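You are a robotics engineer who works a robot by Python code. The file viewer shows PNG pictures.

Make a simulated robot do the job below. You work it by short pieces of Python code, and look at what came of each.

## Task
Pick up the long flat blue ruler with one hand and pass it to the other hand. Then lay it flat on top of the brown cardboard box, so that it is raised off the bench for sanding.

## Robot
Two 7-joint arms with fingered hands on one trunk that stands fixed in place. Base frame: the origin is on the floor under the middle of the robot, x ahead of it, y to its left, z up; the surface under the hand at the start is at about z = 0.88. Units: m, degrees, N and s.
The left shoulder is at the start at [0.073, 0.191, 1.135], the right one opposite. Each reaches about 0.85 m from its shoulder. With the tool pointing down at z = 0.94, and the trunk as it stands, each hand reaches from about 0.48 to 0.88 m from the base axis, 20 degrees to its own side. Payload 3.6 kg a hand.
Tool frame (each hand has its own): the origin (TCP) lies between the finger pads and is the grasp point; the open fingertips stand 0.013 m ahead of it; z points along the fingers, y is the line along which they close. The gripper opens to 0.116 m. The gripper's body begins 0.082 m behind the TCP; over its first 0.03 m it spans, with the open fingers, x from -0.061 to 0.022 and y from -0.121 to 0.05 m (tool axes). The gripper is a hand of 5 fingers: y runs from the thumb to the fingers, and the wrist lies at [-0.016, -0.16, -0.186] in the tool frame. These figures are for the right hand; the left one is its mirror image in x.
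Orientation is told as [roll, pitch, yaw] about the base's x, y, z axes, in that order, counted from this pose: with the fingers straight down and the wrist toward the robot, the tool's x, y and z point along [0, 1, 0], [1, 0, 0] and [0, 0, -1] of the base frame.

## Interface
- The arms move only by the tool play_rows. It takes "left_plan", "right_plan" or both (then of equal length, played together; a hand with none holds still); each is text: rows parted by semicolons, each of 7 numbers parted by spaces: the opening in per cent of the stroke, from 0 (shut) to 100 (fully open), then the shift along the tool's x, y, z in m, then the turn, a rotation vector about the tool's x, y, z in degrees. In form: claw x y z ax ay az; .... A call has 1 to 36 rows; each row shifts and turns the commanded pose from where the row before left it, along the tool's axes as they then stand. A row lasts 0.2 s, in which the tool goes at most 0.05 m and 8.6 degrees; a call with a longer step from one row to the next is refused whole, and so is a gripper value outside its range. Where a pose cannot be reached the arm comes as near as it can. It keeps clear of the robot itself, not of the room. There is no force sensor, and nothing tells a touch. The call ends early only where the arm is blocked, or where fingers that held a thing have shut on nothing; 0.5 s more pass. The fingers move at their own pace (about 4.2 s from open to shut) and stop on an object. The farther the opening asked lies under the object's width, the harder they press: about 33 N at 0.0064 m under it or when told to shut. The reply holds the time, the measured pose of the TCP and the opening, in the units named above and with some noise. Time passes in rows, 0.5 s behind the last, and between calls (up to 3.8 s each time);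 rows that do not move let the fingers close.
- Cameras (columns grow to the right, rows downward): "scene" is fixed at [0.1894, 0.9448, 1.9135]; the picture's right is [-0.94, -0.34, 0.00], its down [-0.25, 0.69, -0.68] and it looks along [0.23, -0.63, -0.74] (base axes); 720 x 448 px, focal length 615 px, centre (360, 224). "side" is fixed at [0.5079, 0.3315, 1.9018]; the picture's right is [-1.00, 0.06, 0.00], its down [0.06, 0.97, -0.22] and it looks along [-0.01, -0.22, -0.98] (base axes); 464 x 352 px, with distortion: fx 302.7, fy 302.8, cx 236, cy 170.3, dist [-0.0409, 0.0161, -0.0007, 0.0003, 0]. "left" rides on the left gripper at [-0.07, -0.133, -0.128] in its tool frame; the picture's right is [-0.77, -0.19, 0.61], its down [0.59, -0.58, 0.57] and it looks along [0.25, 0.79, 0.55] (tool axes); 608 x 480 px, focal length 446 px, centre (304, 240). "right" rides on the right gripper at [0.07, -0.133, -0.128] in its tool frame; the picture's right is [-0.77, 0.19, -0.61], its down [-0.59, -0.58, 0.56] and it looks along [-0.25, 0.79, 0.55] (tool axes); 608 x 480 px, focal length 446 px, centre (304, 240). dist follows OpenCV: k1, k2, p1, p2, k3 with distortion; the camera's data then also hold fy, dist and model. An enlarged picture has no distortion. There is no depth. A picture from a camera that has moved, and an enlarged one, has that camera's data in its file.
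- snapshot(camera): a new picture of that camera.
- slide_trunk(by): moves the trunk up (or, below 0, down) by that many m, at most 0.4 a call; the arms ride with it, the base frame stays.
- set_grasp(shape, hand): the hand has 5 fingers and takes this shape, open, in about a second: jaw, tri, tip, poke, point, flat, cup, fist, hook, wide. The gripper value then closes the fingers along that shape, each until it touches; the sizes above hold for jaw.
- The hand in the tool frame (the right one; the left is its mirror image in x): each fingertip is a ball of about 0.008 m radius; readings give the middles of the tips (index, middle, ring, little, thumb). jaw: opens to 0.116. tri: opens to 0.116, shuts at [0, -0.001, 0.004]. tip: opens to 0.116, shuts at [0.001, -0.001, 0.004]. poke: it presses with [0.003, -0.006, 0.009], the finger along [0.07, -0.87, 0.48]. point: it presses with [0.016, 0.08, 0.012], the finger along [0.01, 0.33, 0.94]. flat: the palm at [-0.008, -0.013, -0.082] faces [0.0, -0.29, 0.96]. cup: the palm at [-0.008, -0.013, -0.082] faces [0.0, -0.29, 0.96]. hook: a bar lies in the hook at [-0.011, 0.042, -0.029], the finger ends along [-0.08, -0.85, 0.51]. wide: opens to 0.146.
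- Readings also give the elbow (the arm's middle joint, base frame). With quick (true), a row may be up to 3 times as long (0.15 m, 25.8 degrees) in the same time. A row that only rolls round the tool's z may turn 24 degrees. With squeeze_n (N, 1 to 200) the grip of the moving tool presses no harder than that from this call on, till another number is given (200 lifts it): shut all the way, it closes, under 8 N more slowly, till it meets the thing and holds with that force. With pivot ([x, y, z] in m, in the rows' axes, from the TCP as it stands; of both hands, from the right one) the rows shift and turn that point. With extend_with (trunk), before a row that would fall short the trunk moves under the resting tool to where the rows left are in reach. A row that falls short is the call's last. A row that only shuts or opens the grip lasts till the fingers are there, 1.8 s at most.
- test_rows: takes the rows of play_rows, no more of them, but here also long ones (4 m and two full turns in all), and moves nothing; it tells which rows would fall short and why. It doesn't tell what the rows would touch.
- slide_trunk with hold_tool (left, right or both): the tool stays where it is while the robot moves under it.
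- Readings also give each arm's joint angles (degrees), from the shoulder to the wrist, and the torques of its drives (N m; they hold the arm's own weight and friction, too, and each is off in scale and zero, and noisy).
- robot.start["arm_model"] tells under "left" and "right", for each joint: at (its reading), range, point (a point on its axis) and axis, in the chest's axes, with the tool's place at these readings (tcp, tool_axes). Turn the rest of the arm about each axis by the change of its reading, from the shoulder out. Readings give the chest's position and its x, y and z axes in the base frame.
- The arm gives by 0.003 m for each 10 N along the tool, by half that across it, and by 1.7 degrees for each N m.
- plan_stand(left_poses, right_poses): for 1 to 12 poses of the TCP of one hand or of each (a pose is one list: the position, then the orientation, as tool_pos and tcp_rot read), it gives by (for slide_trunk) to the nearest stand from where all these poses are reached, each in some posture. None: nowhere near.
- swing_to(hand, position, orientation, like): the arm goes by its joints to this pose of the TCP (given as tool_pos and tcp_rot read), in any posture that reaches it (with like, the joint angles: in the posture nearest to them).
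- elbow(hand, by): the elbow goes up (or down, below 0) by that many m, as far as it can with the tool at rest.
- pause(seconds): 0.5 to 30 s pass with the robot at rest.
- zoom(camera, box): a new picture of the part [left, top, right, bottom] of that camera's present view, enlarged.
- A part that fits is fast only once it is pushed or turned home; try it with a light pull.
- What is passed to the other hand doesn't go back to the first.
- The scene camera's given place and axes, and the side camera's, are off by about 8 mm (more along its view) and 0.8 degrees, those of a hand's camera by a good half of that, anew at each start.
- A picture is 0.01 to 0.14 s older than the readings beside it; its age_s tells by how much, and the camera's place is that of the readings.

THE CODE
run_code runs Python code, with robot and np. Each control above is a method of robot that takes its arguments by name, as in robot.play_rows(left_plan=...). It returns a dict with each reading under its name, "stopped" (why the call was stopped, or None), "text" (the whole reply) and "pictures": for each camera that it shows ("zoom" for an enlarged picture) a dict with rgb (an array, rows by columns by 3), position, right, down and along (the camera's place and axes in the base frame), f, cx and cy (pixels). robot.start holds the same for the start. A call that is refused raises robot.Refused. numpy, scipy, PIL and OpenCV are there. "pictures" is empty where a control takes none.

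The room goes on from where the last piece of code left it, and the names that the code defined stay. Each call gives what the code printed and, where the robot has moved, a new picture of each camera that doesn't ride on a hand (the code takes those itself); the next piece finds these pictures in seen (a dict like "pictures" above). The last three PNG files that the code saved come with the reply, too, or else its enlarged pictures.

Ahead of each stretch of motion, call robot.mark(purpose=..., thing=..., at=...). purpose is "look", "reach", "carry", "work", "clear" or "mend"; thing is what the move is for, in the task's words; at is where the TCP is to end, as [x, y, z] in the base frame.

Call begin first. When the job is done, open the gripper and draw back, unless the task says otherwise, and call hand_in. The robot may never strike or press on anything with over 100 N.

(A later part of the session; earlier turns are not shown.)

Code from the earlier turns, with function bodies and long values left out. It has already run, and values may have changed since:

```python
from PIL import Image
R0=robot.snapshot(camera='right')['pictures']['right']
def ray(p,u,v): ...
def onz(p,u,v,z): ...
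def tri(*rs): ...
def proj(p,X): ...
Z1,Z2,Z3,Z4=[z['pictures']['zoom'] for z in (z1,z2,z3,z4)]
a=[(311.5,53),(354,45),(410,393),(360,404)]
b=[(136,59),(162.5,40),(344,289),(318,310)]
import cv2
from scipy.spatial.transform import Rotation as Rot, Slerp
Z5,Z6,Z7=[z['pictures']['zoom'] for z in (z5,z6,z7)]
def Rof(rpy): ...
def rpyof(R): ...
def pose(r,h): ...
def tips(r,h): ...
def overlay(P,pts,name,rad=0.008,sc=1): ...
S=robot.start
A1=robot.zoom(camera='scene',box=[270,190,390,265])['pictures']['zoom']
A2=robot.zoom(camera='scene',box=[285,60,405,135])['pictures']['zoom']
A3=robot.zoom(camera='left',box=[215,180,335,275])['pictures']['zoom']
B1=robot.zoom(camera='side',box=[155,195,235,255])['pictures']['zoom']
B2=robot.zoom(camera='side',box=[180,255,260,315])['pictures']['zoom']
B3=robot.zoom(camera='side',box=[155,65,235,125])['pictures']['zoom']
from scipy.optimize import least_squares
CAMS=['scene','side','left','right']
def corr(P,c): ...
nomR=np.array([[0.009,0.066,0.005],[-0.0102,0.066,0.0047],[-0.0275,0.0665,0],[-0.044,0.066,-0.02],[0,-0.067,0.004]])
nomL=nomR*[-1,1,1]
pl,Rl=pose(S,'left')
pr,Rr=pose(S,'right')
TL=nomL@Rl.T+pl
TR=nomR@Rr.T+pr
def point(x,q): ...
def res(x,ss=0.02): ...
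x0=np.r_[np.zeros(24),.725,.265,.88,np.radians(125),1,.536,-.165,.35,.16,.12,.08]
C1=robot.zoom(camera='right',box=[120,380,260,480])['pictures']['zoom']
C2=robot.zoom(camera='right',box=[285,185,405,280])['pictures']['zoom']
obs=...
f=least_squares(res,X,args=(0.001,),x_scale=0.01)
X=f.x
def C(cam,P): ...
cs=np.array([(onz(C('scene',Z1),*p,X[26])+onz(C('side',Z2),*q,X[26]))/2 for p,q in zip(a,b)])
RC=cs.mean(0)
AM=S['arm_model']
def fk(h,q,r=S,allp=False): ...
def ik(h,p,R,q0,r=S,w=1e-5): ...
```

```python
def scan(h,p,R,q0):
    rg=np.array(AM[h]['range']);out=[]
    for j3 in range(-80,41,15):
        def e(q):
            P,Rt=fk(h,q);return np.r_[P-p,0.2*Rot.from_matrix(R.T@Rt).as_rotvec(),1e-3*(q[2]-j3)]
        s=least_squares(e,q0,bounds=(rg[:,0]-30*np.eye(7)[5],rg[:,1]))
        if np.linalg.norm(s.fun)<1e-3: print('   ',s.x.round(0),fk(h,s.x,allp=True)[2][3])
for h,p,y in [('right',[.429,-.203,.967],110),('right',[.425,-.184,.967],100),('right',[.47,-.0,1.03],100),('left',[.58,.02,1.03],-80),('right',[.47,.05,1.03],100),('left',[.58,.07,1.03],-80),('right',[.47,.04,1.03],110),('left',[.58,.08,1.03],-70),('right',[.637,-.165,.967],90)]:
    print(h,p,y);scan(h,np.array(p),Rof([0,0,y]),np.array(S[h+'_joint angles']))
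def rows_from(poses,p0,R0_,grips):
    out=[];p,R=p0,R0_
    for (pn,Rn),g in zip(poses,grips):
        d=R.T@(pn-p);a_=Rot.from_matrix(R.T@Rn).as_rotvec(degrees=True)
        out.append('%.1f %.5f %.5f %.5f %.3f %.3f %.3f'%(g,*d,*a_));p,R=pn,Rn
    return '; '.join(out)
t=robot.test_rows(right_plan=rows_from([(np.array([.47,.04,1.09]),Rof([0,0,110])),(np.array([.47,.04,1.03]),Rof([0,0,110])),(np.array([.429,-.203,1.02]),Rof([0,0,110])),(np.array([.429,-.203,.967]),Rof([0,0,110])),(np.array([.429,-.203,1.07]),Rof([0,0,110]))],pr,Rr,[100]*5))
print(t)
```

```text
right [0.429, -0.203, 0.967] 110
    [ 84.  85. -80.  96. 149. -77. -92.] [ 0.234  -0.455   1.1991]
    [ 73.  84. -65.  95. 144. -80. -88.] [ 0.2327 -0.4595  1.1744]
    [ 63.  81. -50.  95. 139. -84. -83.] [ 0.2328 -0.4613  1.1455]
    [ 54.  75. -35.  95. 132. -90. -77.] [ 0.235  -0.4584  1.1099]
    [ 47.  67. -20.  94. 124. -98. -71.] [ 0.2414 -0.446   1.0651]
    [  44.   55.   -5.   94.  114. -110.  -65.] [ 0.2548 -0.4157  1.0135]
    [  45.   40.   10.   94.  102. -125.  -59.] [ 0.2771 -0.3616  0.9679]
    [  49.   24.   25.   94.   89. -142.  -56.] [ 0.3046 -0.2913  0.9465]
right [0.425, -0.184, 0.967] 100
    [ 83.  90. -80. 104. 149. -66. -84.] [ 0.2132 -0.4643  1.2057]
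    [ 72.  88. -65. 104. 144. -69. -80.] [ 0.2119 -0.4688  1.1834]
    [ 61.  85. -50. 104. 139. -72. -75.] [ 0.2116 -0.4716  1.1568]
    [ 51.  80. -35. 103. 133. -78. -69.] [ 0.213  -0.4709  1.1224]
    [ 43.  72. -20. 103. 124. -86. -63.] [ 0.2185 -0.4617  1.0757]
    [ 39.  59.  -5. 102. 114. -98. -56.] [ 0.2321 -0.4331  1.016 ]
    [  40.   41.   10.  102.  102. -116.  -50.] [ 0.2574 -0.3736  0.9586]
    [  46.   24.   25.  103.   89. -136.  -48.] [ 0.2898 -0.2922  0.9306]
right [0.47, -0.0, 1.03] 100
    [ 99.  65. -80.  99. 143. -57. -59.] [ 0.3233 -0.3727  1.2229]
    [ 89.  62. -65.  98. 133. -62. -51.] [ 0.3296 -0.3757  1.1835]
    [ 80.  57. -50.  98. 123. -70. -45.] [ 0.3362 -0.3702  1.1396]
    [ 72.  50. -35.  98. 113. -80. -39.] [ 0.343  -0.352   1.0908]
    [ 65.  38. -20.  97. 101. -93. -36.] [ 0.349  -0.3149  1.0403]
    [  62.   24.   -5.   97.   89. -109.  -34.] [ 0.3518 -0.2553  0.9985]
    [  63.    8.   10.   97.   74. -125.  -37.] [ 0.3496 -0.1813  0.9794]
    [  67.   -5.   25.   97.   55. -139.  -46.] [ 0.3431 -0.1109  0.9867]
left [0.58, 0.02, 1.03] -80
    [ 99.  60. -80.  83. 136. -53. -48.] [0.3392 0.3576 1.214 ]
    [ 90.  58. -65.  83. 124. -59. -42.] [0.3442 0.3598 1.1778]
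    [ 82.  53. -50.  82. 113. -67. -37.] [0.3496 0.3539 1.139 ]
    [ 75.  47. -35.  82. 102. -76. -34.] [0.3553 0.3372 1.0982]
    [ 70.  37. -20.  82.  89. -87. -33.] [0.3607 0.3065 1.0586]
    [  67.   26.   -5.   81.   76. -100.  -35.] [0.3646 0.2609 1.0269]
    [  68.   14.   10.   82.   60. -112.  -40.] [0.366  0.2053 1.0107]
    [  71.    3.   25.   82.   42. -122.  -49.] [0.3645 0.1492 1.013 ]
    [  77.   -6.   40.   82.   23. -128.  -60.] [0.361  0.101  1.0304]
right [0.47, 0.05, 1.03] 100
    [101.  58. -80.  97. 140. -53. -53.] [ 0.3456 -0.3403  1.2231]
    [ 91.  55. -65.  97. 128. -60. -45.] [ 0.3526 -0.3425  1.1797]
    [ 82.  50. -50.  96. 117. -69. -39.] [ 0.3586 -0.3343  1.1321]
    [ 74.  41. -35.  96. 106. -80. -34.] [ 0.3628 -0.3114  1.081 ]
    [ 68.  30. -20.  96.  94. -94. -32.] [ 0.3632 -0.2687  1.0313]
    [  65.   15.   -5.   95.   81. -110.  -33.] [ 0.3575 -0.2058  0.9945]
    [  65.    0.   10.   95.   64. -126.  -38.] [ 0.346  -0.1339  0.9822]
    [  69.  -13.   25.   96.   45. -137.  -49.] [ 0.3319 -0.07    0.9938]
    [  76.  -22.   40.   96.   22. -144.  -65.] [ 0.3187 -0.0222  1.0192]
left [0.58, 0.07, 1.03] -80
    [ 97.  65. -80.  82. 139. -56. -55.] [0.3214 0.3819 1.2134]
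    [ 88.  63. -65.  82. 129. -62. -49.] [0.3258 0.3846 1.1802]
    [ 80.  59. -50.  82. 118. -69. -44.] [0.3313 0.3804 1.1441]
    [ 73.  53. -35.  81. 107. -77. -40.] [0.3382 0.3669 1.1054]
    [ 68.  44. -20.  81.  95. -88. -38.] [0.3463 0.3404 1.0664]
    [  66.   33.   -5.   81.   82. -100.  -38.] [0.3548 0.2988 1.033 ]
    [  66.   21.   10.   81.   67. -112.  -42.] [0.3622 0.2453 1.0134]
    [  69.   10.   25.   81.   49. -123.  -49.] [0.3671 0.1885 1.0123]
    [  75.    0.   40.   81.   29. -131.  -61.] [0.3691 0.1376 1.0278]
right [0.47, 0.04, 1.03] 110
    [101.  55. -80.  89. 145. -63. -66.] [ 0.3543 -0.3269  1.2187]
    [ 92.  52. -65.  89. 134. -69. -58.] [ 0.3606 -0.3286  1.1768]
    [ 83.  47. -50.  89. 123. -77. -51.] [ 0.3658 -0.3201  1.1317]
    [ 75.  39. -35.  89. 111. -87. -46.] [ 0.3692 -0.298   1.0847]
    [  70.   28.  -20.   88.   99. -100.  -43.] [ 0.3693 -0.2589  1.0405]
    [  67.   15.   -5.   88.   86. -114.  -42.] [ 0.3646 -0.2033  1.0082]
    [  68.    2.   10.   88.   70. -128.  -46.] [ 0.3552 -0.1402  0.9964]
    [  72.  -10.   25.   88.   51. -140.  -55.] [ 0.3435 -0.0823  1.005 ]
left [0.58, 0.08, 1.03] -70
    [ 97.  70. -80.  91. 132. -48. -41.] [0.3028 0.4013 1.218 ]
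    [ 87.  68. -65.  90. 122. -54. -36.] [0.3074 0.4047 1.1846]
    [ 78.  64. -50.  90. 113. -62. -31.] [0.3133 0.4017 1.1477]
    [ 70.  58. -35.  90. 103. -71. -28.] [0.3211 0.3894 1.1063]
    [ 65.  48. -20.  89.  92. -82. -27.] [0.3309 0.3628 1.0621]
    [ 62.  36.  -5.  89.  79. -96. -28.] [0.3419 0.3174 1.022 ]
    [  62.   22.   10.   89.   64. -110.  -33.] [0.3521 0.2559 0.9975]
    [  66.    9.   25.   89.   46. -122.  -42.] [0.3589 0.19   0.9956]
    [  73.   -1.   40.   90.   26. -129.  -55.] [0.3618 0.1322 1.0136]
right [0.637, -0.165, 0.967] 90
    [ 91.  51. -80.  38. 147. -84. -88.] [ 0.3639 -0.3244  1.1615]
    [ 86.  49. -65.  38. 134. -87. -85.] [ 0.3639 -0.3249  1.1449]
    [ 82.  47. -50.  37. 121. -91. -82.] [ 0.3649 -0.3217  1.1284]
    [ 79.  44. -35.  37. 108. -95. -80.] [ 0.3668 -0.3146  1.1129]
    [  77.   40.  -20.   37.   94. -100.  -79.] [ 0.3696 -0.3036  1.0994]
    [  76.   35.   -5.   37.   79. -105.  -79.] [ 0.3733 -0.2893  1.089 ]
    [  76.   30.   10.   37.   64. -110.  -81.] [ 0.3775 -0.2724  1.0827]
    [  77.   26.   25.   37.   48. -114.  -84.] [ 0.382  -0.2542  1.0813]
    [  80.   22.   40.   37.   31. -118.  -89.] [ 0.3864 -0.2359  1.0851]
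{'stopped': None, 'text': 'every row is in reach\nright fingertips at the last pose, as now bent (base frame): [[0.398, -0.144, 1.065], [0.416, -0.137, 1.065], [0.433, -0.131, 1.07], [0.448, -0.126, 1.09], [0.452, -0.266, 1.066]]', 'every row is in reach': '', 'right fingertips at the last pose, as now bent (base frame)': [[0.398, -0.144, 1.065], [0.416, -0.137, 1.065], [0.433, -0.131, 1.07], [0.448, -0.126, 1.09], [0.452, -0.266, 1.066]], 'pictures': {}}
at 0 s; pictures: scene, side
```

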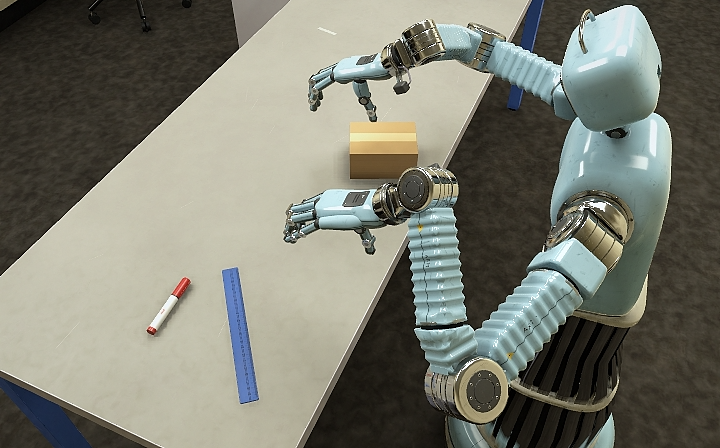

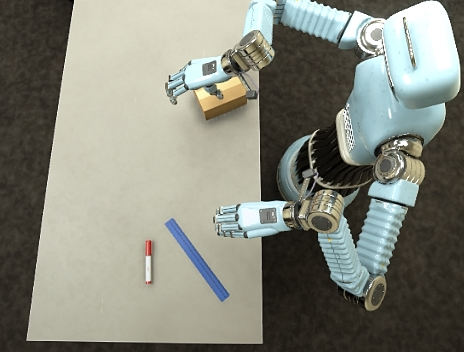

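```python
def ease(n):
    t=np.arange(1,n+1)/n;return t*t*(3-2*t)
def bez(P,s):
    P=[np.array(p,float) for p in P]
    while len(P)>1: P=[(1-s)*P[i]+s*P[i+1] for i in range(len(P)-1)]
    return P[0]
def path(P,Ra,Rb,n,rs=None):
    sl=Slerp([0,1],Rot.from_matrix([Ra,Rb]));ss=ease(n)
    rs=ss if rs is None else rs
    return [(bez(P,s),sl(r_).as_matrix()) for s,r_ in zip(ss,rs)]
def show(r,hs=('left','right')):
    print('t',r['time_s'],'stopped',r['stopped'])
    for h in hs:
        for k in ('tool_pos','tcp_rot','finger_gap','fingertips','joint angles','joint torques'): print(h,k,r[h+'_'+k])
hd=X[27];ax=np.array([np.cos(hd),np.sin(hd),0]);yawL=np.degrees(hd)-90
G=RC+0.005*ax;G[2]=0.893
robot.mark(purpose='reach',thing='long flat blue ruler',at=G.round(4).tolist())
r=robot.set_grasp(shape='tri',hand='left');show(r,['left'])
p0,R0_=pose(r,'left')
pre=np.array([G[0],G[1],0.918])
n=14
ps=path([p0,[G[0]-0.02,G[1]-0.015,1.05],pre],R0_,Rof([0,0,yawL]),n)
r1=robot.play_rows(left_plan=rows_from(ps,p0,R0_,np.linspace(96,44,n)));show(r1,['left'])
L1=robot.snapshot(camera='left')['pictures']['left']
overlay(C('left',L1),tips(r1,'left'),'a.png',sc=2)
```

```text
t 0.9 stopped None
left tool_pos [0.4787, 0.2771, 1.0902]
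left tcp_rot [0.1, 0.0, -0.1]
left finger_gap 0.107
left fingertips [[-0.0104, 0.066, 0.0047], [0.0108, 0.0659, 0.005], [0.0268, -0.0256, -0.047], [0.0384, -0.0274, -0.0526], [0.0002, -0.067, 0.004]]
left joint angles [38.7, 74.1, 11.5, 131.4, 68.4, -98.6, 45.0]
left joint torques [13.36, 12.51, 8.7, -0.7, -0.89, 1.36, -0.05]
t 4.9 stopped None
left tool_pos [0.6354, 0.3992, 0.9173]
left tcp_rot [-0.2, -0.2, 34.9]
left finger_gap 0.0511
left fingertips [[-0.0098, 0.0321, 0.0046], [0.0097, 0.0333, 0.0037], [0.0251, -0.027, -0.0503], [0.0355, -0.0296, -0.0599], [-0.0002, -0.0339, 0.0054]]
left joint angles [41.4, 57.9, -16.0, 97.3, 24.6, -85.2, 57.3]
left joint torques [18.31, 14.13, 10.43, 4.09, -1.03, 1.0, 0.0]
at 5 s; pictures: scene, side, a.png
```

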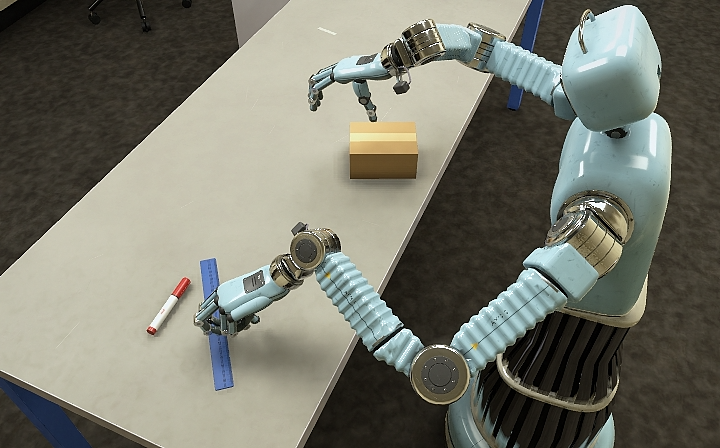

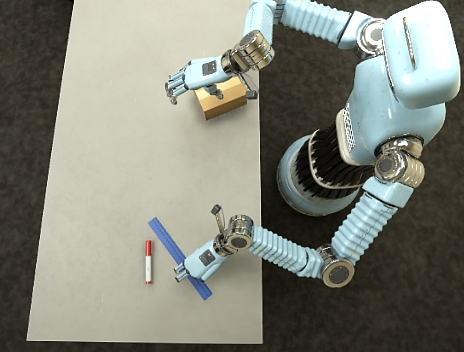

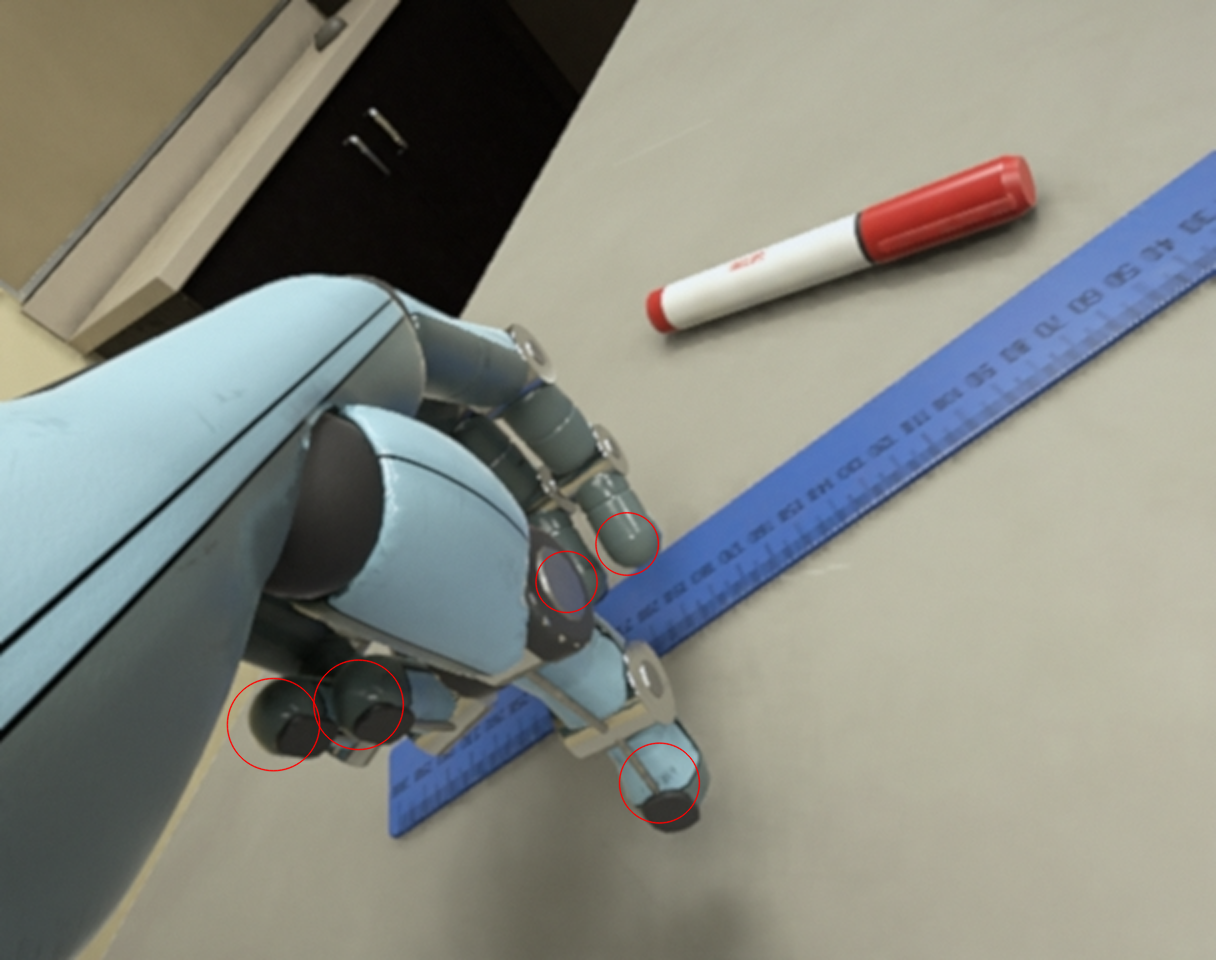

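```python
D1=robot.zoom(camera='scene',box=[140,245,300,405])['pictures']['zoom']
D2=robot.zoom(camera='side',box=[125,205,235,310])['pictures']['zoom']
D3=robot.zoom(camera='left',box=[280,170,560,430])['pictures']['zoom']
overlay(C('scene',D1),tips(r1,'left')[[0,1,4]],'a.png',sc=2);overlay(C('side',D2),[],'b.png',sc=2);overlay(C('left',D3),[],'c.png',sc=2)
```

```text
at 5 s; pictures: a.png, b.png, c.png
```

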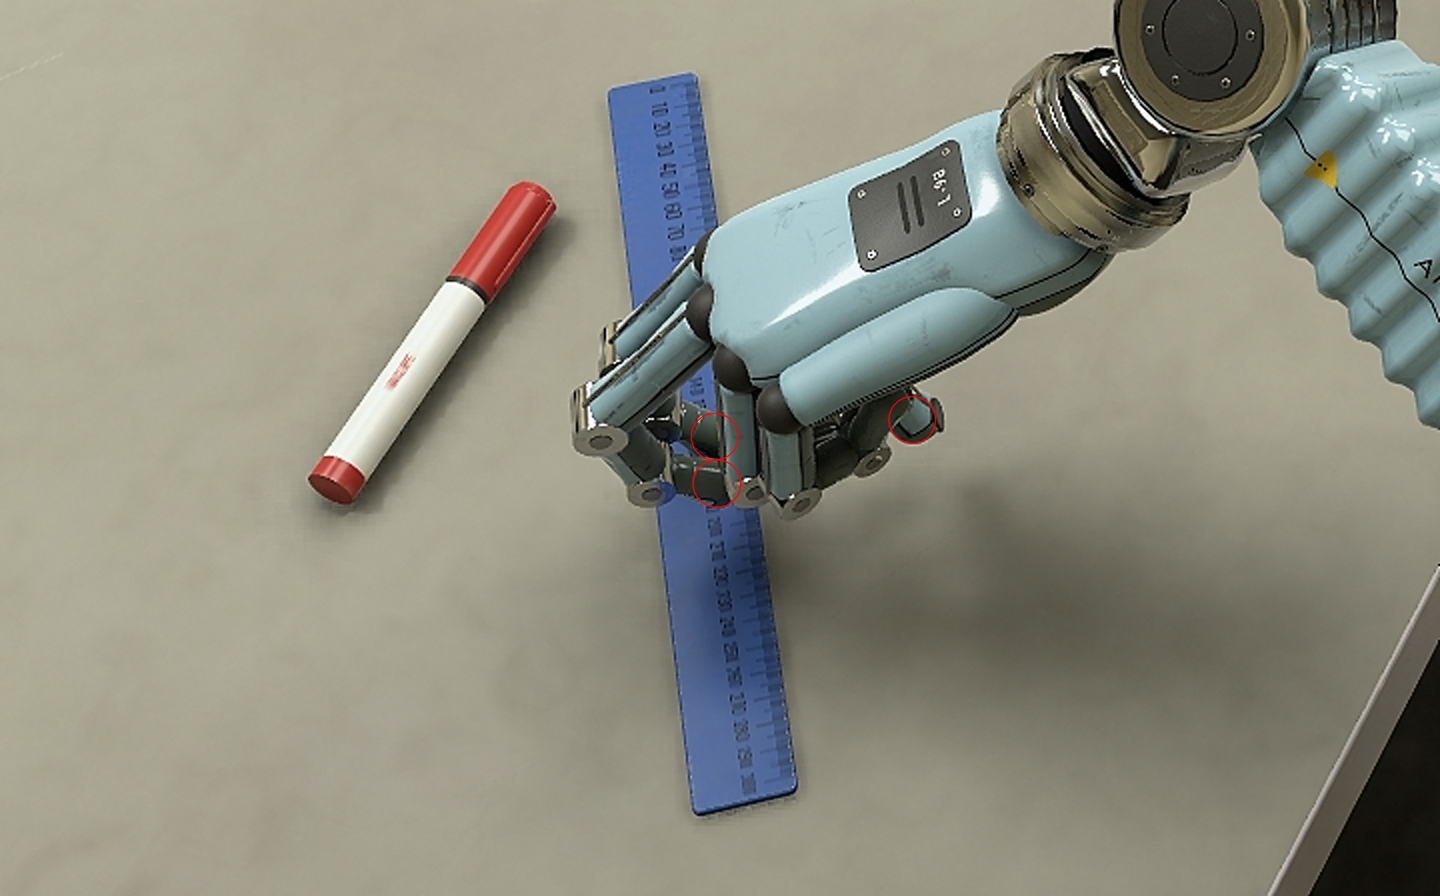

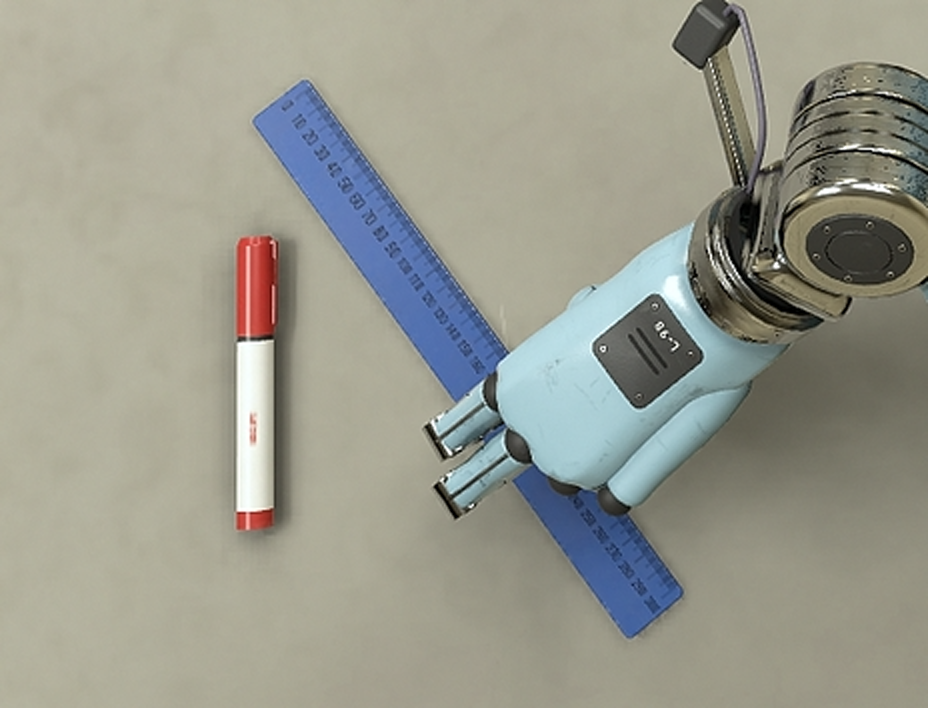

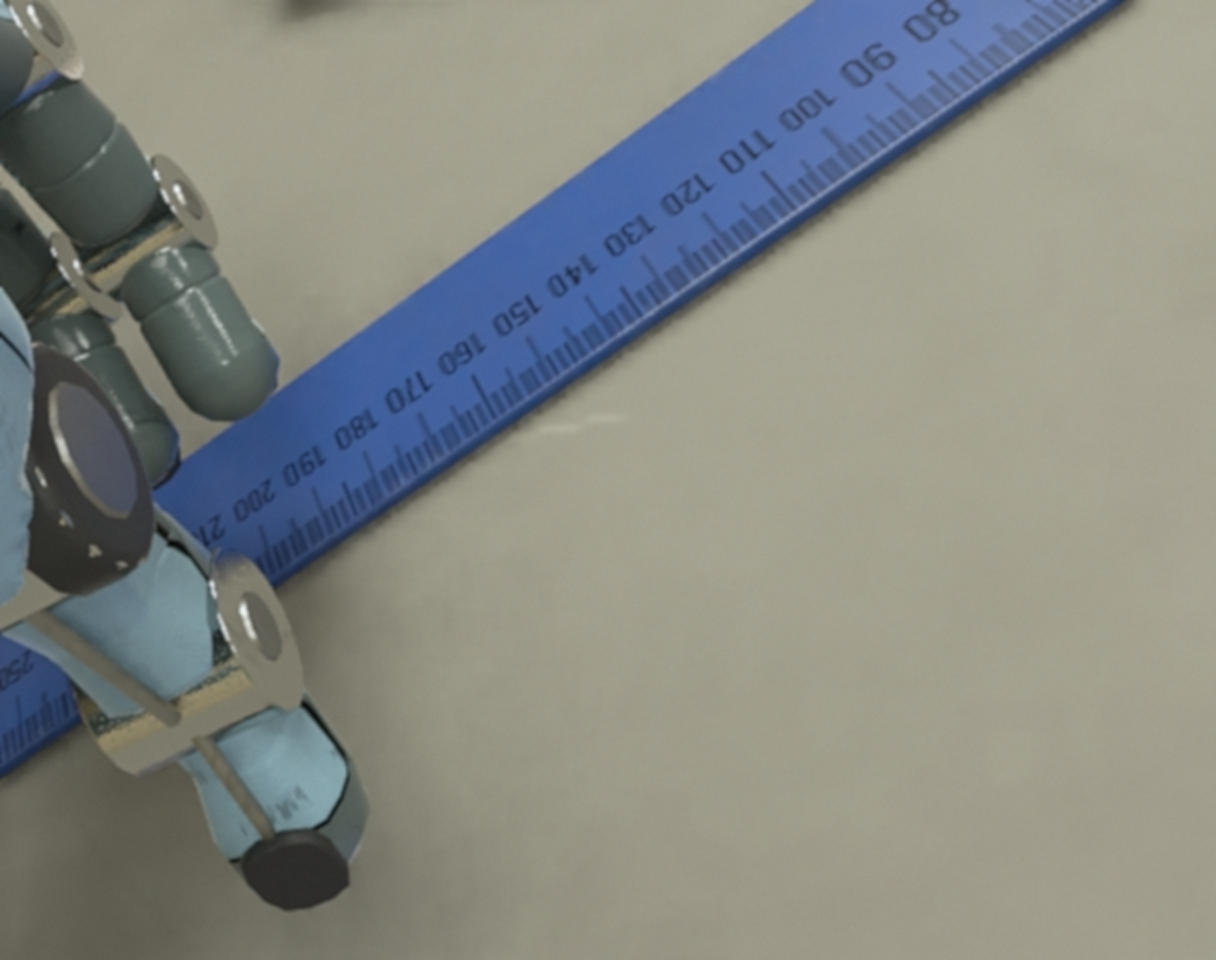

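```python
E1=robot.zoom(camera='scene',box=[165,250,285,325])['pictures']['zoom']
E2=robot.zoom(camera='scene',box=[165,318,285,393])['pictures']['zoom']
E3=robot.zoom(camera='scene',box=[165,285,285,360])['pictures']['zoom']
E4=robot.zoom(camera='left',box=[180,350,280,430])['pictures']['zoom']
E5=robot.zoom(camera='left',box=[270,235,370,315])['pictures']['zoom']
E6=robot.zoom(camera='left',box=[285,345,385,425])['pictures']['zoom']
E7=robot.zoom(camera='left',box=[505,85,605,165])['pictures']['zoom']
Image.fromarray(np.vstack([E1['rgb'],E2['rgb']])).save('a.png')
overlay(C('scene',E3),tips(r1,'left')[[0,1,4]],'b.png',sc=2)
Image.fromarray(np.vstack([np.hstack([E4['rgb'],E5['rgb']]),np.hstack([E6['rgb'],E7['rgb']])])).save('c.png')
print([2*proj(C('scene',E3),t) for t in tips(r1,'left')[[0,1,4]]])
```

```text
[array([648.1067, 452.9077]), array([652.6336, 552.7652]), array([1069.451 ,  416.9092])]
at 5 s; pictures: a.png, b.png, c.png
```

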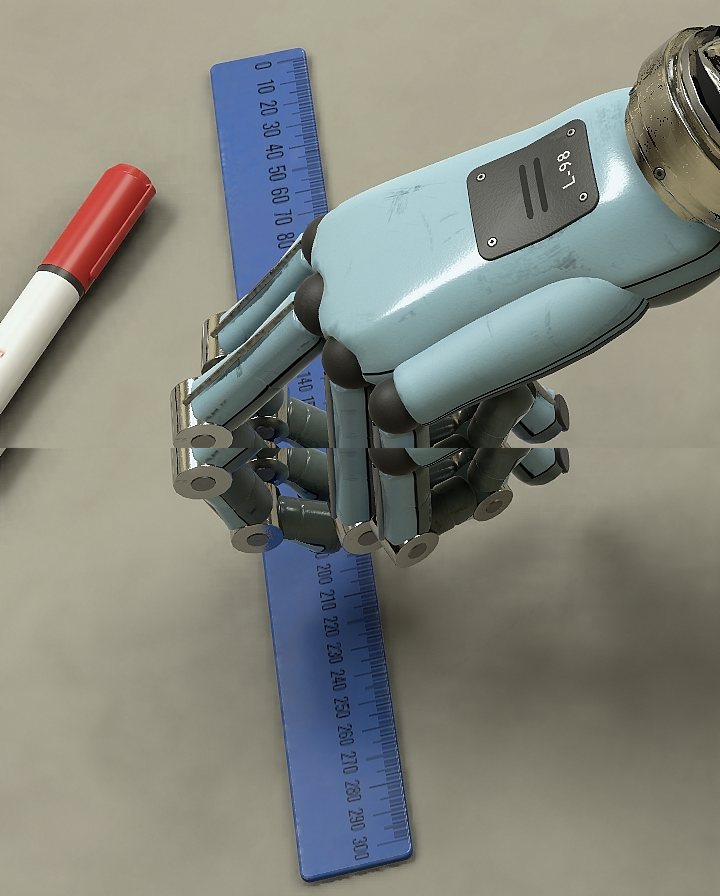

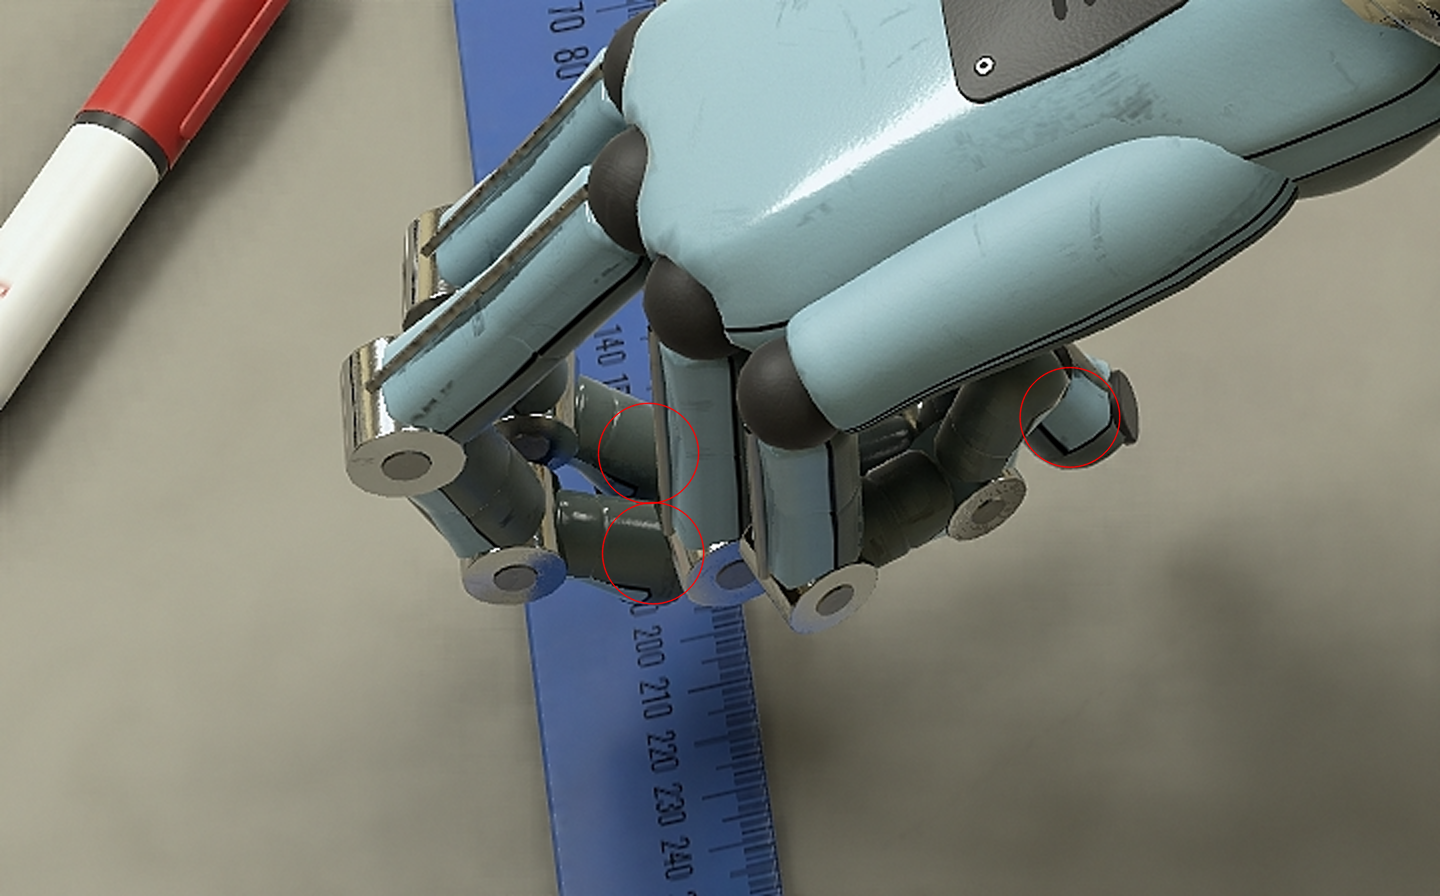

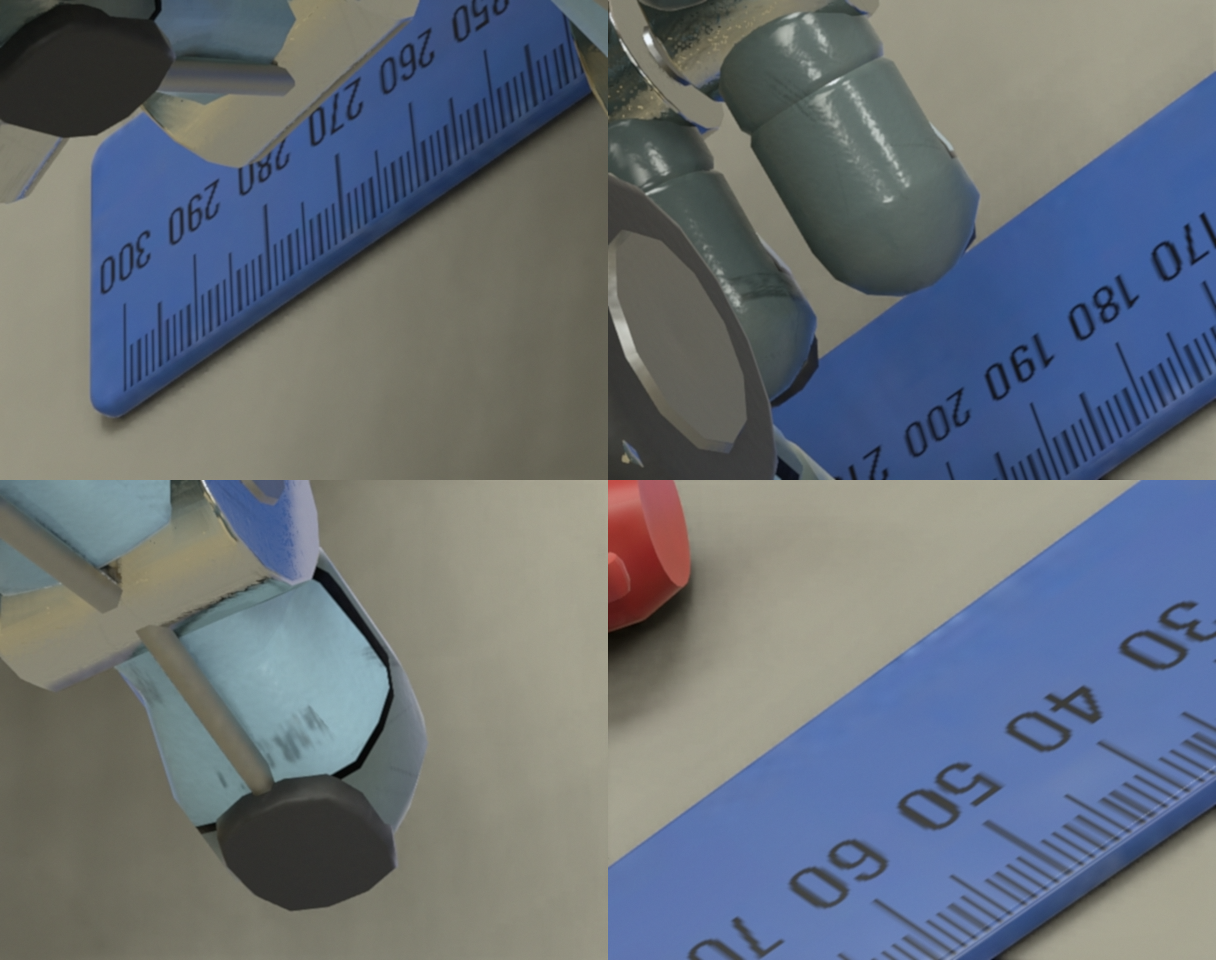

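```python
for P in (L1,D3,E4,E5,E6,E7): print(P['position'],P['along'],P['f'],P['cx'],P['cy'])
T1=tips(r1,'left')
obs+=[('scene',E1,('s',0),274,63,1.5),('scene',E2,('s',300),376,400,1.5),('scene',E3,('s',200),340.5,320.5,1.5),('scene',E3,('s',230),351,399,1.5),
('left',E4,('s',300),124,304,3),('left',E4,('s',250),486,51,3),('left',E5,('s',180),509,343,3),('left',E5,('s',190),424,404,3),('left',E7,('s',40),493,261,3),('left',E7,('s',60),268,420,3),
('left',E5,T1[0],279,204,5),('left',E6,T1[4],300,265,10),('scene',E3,T1[4],536,209,2),('scene',E3,T1[1],327.5,276,2)]
_point=point
def point(x,q):
    if not isinstance(q,np.ndarray) and q[0]=='s':
        s=q[1]/1000*x[28];return np.array([x[35]+s*np.cos(x[37]),x[36]+s*np.sin(x[37]),x[26]])
    return _point(x,q)
x0=np.r_[X[:35],.77,.267,X[27]]
for ss in (0.03,0.0005):
    f=least_squares(res,x0,args=(ss,),x_scale=0.01);X=f.x
    sd=np.sqrt(np.diag(np.linalg.inv(f.jac.T@f.jac)))
    print(X[:24].reshape(4,6),X[24:29],X[29:35],X[35:],np.degrees(X[37]),sd[24:],f.cost,sep='\n')
print(f.fun[:2*len(obs)].round(1))
a2=[(608,88),(696,71),(799,790),(694,812)];b2=[(251,120),(304,78),(685,597),(631,640)]
cs2=np.array([(onz(C('scene',D1),p[0]/2,p[1]/2,X[26])+onz(C('side',D2),q[0]/2,q[1]/2,X[26]))/2 for p,q in zip(a2,b2)])
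print(cs2,cs2.mean(0))
ax=np.array([np.cos(X[37]),np.sin(X[37]),0]);nr=np.array([ax[1],-ax[0],0]);O=point(X,('s',0))
print([( round((c-O)@ax,4),round((c-O)@nr,4)) for c in cs2])
# edges seen by the left camera
for P,uv in [(E7,(267,188)),(E5,(500,147)),(E4,(125,391)),(E4,(300,298)),(E7,(500,405))]:
    w=onz(C('left',P),*uv,X[26]);o,d=ray(C('left',P),*uv);print(round((w-O)@ax,4),round((w-O)@nr,4),'slope',(d@nr)/-d[2])
```

```text
[0.5664 0.2657 1.0452] [ 0.5135  0.6572 -0.5516] 445.6 304.0 240.0
[0.5664 0.2657 1.0452] [ 0.5135  0.6572 -0.5516] 822.6 89.8 129.2
[0.5664 0.2657 1.0452] [ 0.5135  0.6572 -0.5516] 2673.5 748.0 -660.0
[0.5664 0.2657 1.0452] [ 0.5135  0.6572 -0.5516] 2673.5 208.0 30.0
[0.5664 0.2657 1.0452] [ 0.5135  0.6572 -0.5516] 2673.5 118.0 -630.0
[0.5664 0.2657 1.0452] [ 0.5135  0.6572 -0.5516] 2673.5 -1202.0 930.0
[[ 0.0036 -0.0081  0.014  -0.004   0.0006  0.0011]
 [ 0.002   0.0008  0.0026 -0.0019 -0.0002  0.0033]
 [-0.0033  0.0004 -0.0103  0.001   0.0064  0.0006]
 [-0.0024  0.0029  0.0031 -0.0032 -0.0011 -0.0055]]
[0.7194 0.2657 0.8813 2.1752 1.0023]
[ 0.5326 -0.1658  0.3512  0.16    0.1186  0.0808]
[0.7764 0.2595 2.1837]
125.11909960734292
[0.0006 0.0004 0.0005 0.0019 0.002  0.0008 0.001  0.0045 0.0007 0.0013
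 0.0008 0.0007 0.0005 0.0022]
25.833721321773577
[[ 0.0027 -0.0083  0.0149 -0.0041  0.0012  0.0009]
 [ 0.0018  0.001   0.003  -0.0017  0.      0.0033]
 [-0.0033  0.0003 -0.0101  0.0008  0.0063  0.0009]
 [-0.0025  0.0029  0.003  -0.0031 -0.001  -0.0051]]
[0.7191 0.2658 0.8816 2.1749 1.0001]
[ 0.5325 -0.1656  0.3512  0.1599  0.1184  0.0807]
[0.776  0.2597 2.1834]
125.10214179260537
[0.0005 0.0004 0.0004 0.0019 0.0005 0.0007 0.0009 0.0045 0.0007 0.0013
 0.0008 0.0005 0.0004 0.0022]
26.446921937430563
[ 1.2 -0.5 -0.2  0.1  0.2  0.2 -0.5 -0.2 -0.8 -0.4 -0.  -0.2  1.1 -0.7
  2.  -1.6  0.3 -1.   0.9  0.2  0.1  0.3 -0.4 -0.4  1.   0.  -0.4  0.4
  0.5  0.4  0.   0.1  0.3 -0.2  0.2 -0.1 -0.2  0.6 -0.6 -0.5 -0.3  0.1
 -0.3  0.8  0.1  0.1 -0.3 -0.   0.1  0.3  0.1 -0.3  0.1  0.4  0.3 -0.3
 -1.  -0.1  1.1 -0.1 -0.8  0.2  0.2 -0.   0.2  0.3  1.1  0.2  0.1 -1.8
 -1.   0.1 -0.9  0.4 -0.4  0.8 -0.4  0.1  0.3 -0.   0.2 -0.3 -0.2  0.1
 -0.1 -0.1 -1.1  1.8 -1.3 -0.5  0.3 -0.1  0.4  0.6]
[[0.7979 0.2679 0.8816]
 [0.7708 0.2489 0.8816]
 [0.5914 0.5046 0.8816]
 [0.6188 0.5227 0.8816]] [0.6947 0.386  0.8816]
[(np.float64(-0.0058), np.float64(0.0227)), (np.float64(-0.0059), np.float64(-0.0104)), (np.float64(0.3065), np.float64(-0.0101)), (np.float64(0.3056), np.float64(0.0226))]
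0.0436 0.0235 slope 1.1645122897829938
0.173 0.0232 slope 1.1627154273431086
0.2998 -0.01 slope 0.9683714241662132
0.2761 -0.0131 slope 0.950168920056257
0.0494 -0.0133 slope 0.9491485230892166
at 5 s; pictures: none, as the robot has not moved
```

```python
def crop(P,box,sc): 
    return cv2.resize(P['rgb'][box[1]:box[3],box[0]:box[2]],None,fx=sc,fy=sc,interpolation=cv2.INTER_CUBIC)
Image.fromarray(crop(Z5,(240,220,470,340),5)).save('a.png')
Image.fromarray(crop(E4,(70,280,270,440),5)).save('b.png')
Image.fromarray(crop(Z7,(240,110,410,240),6)).save('c.png')
```

```text
at 5 s; pictures: a.png, b.png, c.png
```

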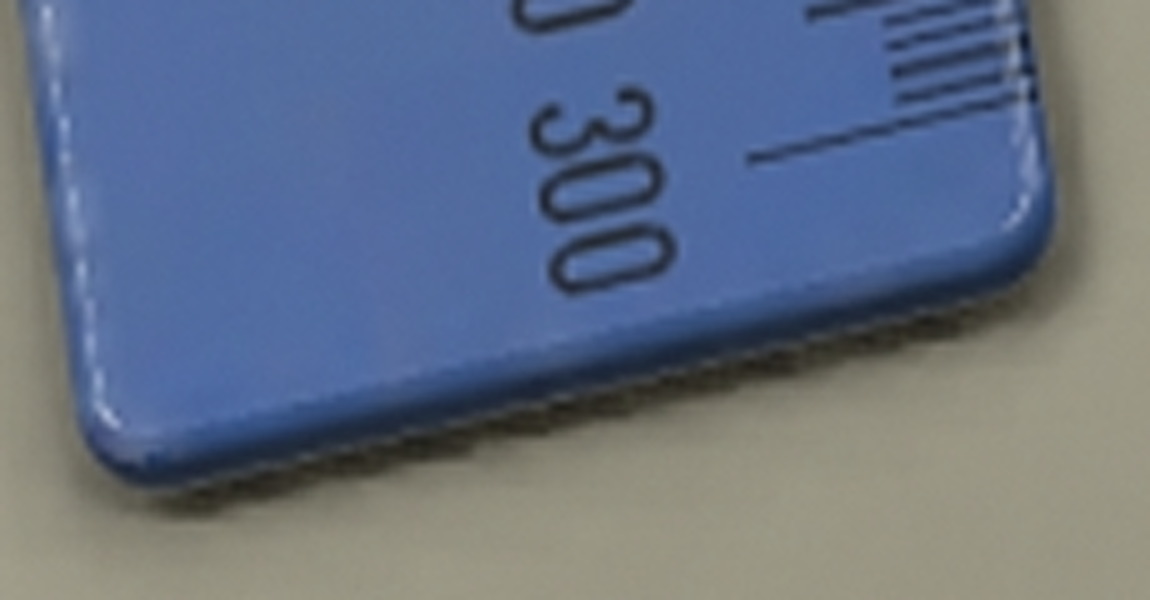

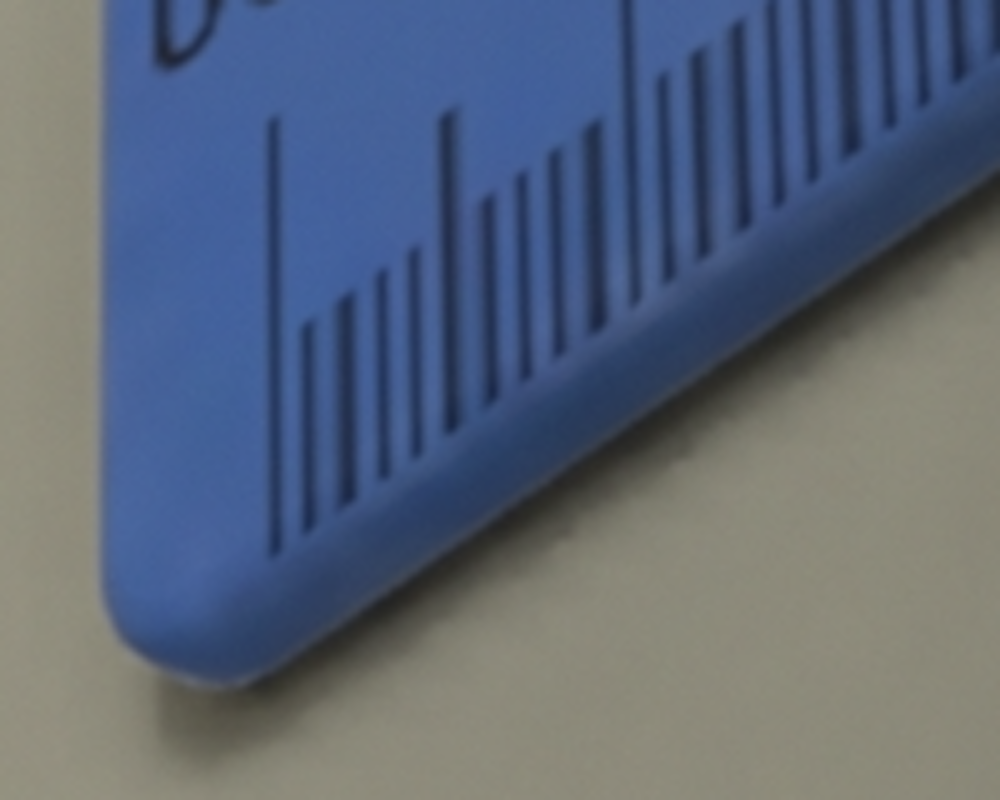

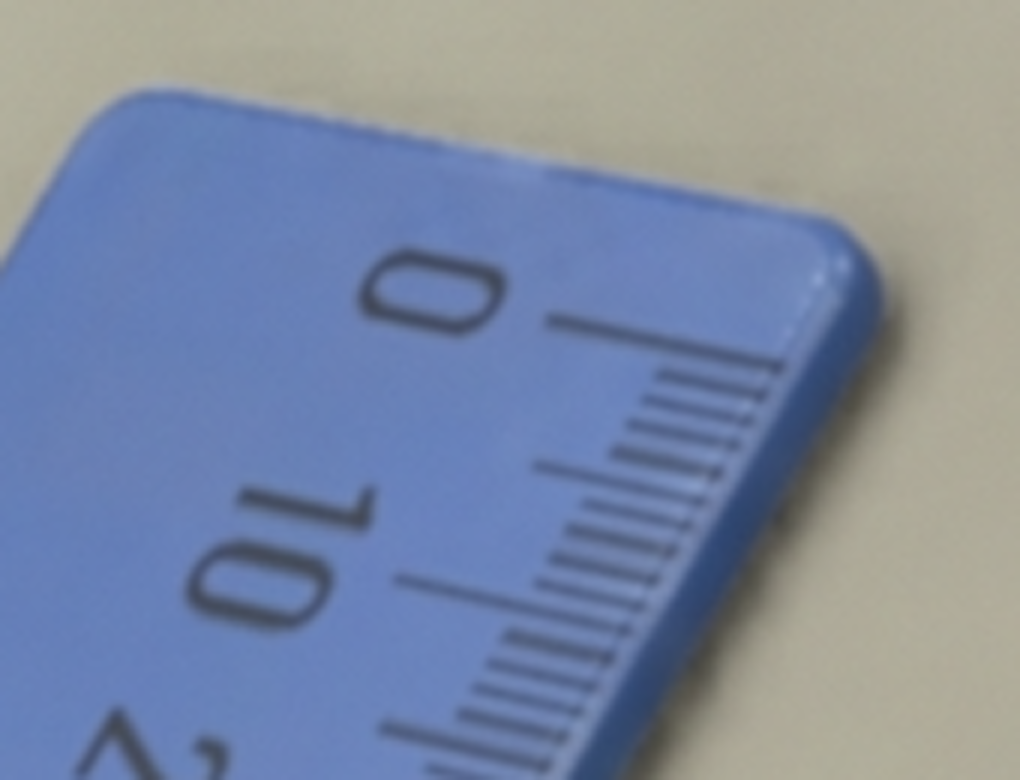

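```python
RC=O+0.150*ax+0.0068*nr;yawL=np.degrees(X[37])-90
G=RC+0.003*ax;G[2]=0.8915
Rg=Rof([0,0,yawL])@Rot.from_rotvec([1.0,0,0],degrees=True).as_matrix()
print(G,(np.array(r1['left_fingertips'])@Rg.T+G)[[0,1,4]])
robot.mark(purpose='reach',thing='long flat blue ruler',at=[round(G[0],4),round(G[1],4),0.89])
p0,R0_=pose(r1,'left');n=8
ps=path([p0,[G[0],G[1],0.921],[G[0],G[1],0.91],G],R0_,Rg,n)
r2=robot.play_rows(left_plan=rows_from(ps,p0,R0_,np.linspace(44,38,n)));show(r2,['left'])
F1=robot.zoom(camera='scene',box=[150,290,270,365])['pictures']['zoom']
F2=robot.zoom(camera='left',box=[240,240,440,420])['pictures']['zoom']
overlay(C('scene',F1),tips(r2,'left')[[0,1,4]],'a.png',sc=2);overlay(C('left',F2),tips(r2,'left')[[0,1,4]],'b.png',sc=2)
print(tips(r2,'left'))
```

```text
[0.6936 0.3887 0.8915] [[0.7254 0.3991 0.8863]
 [0.7152 0.4158 0.8872]
 [0.6659 0.369  0.8867]]
t 6.9 stopped None
left tool_pos [0.6927, 0.3881, 0.8941]
left tcp_rot [0.0, 1.2, 34.9]
left finger_gap 0.0455
left fingertips [[-0.0095, 0.03, 0.0039], [0.0092, 0.0297, 0.0041], [0.0251, -0.027, -0.0503], [0.0369, -0.0294, -0.06], [0.0007, -0.0312, 0.0051]]
left joint angles [50.4, 50.2, -21.2, 80.3, 21.0, -79.1, 53.8]
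left joint torques [19.33, 10.78, 7.76, 3.35, -0.45, 0.41, -0.11]
[[0.7227 0.3974 0.8896]
 [0.7117 0.4126 0.8894]
 [0.6571 0.3938 0.945 ]
 [0.6485 0.4023 0.9547]
 [0.6666 0.3708 0.8897]]
at 7 s; pictures: scene, side, a.png, b.png
```

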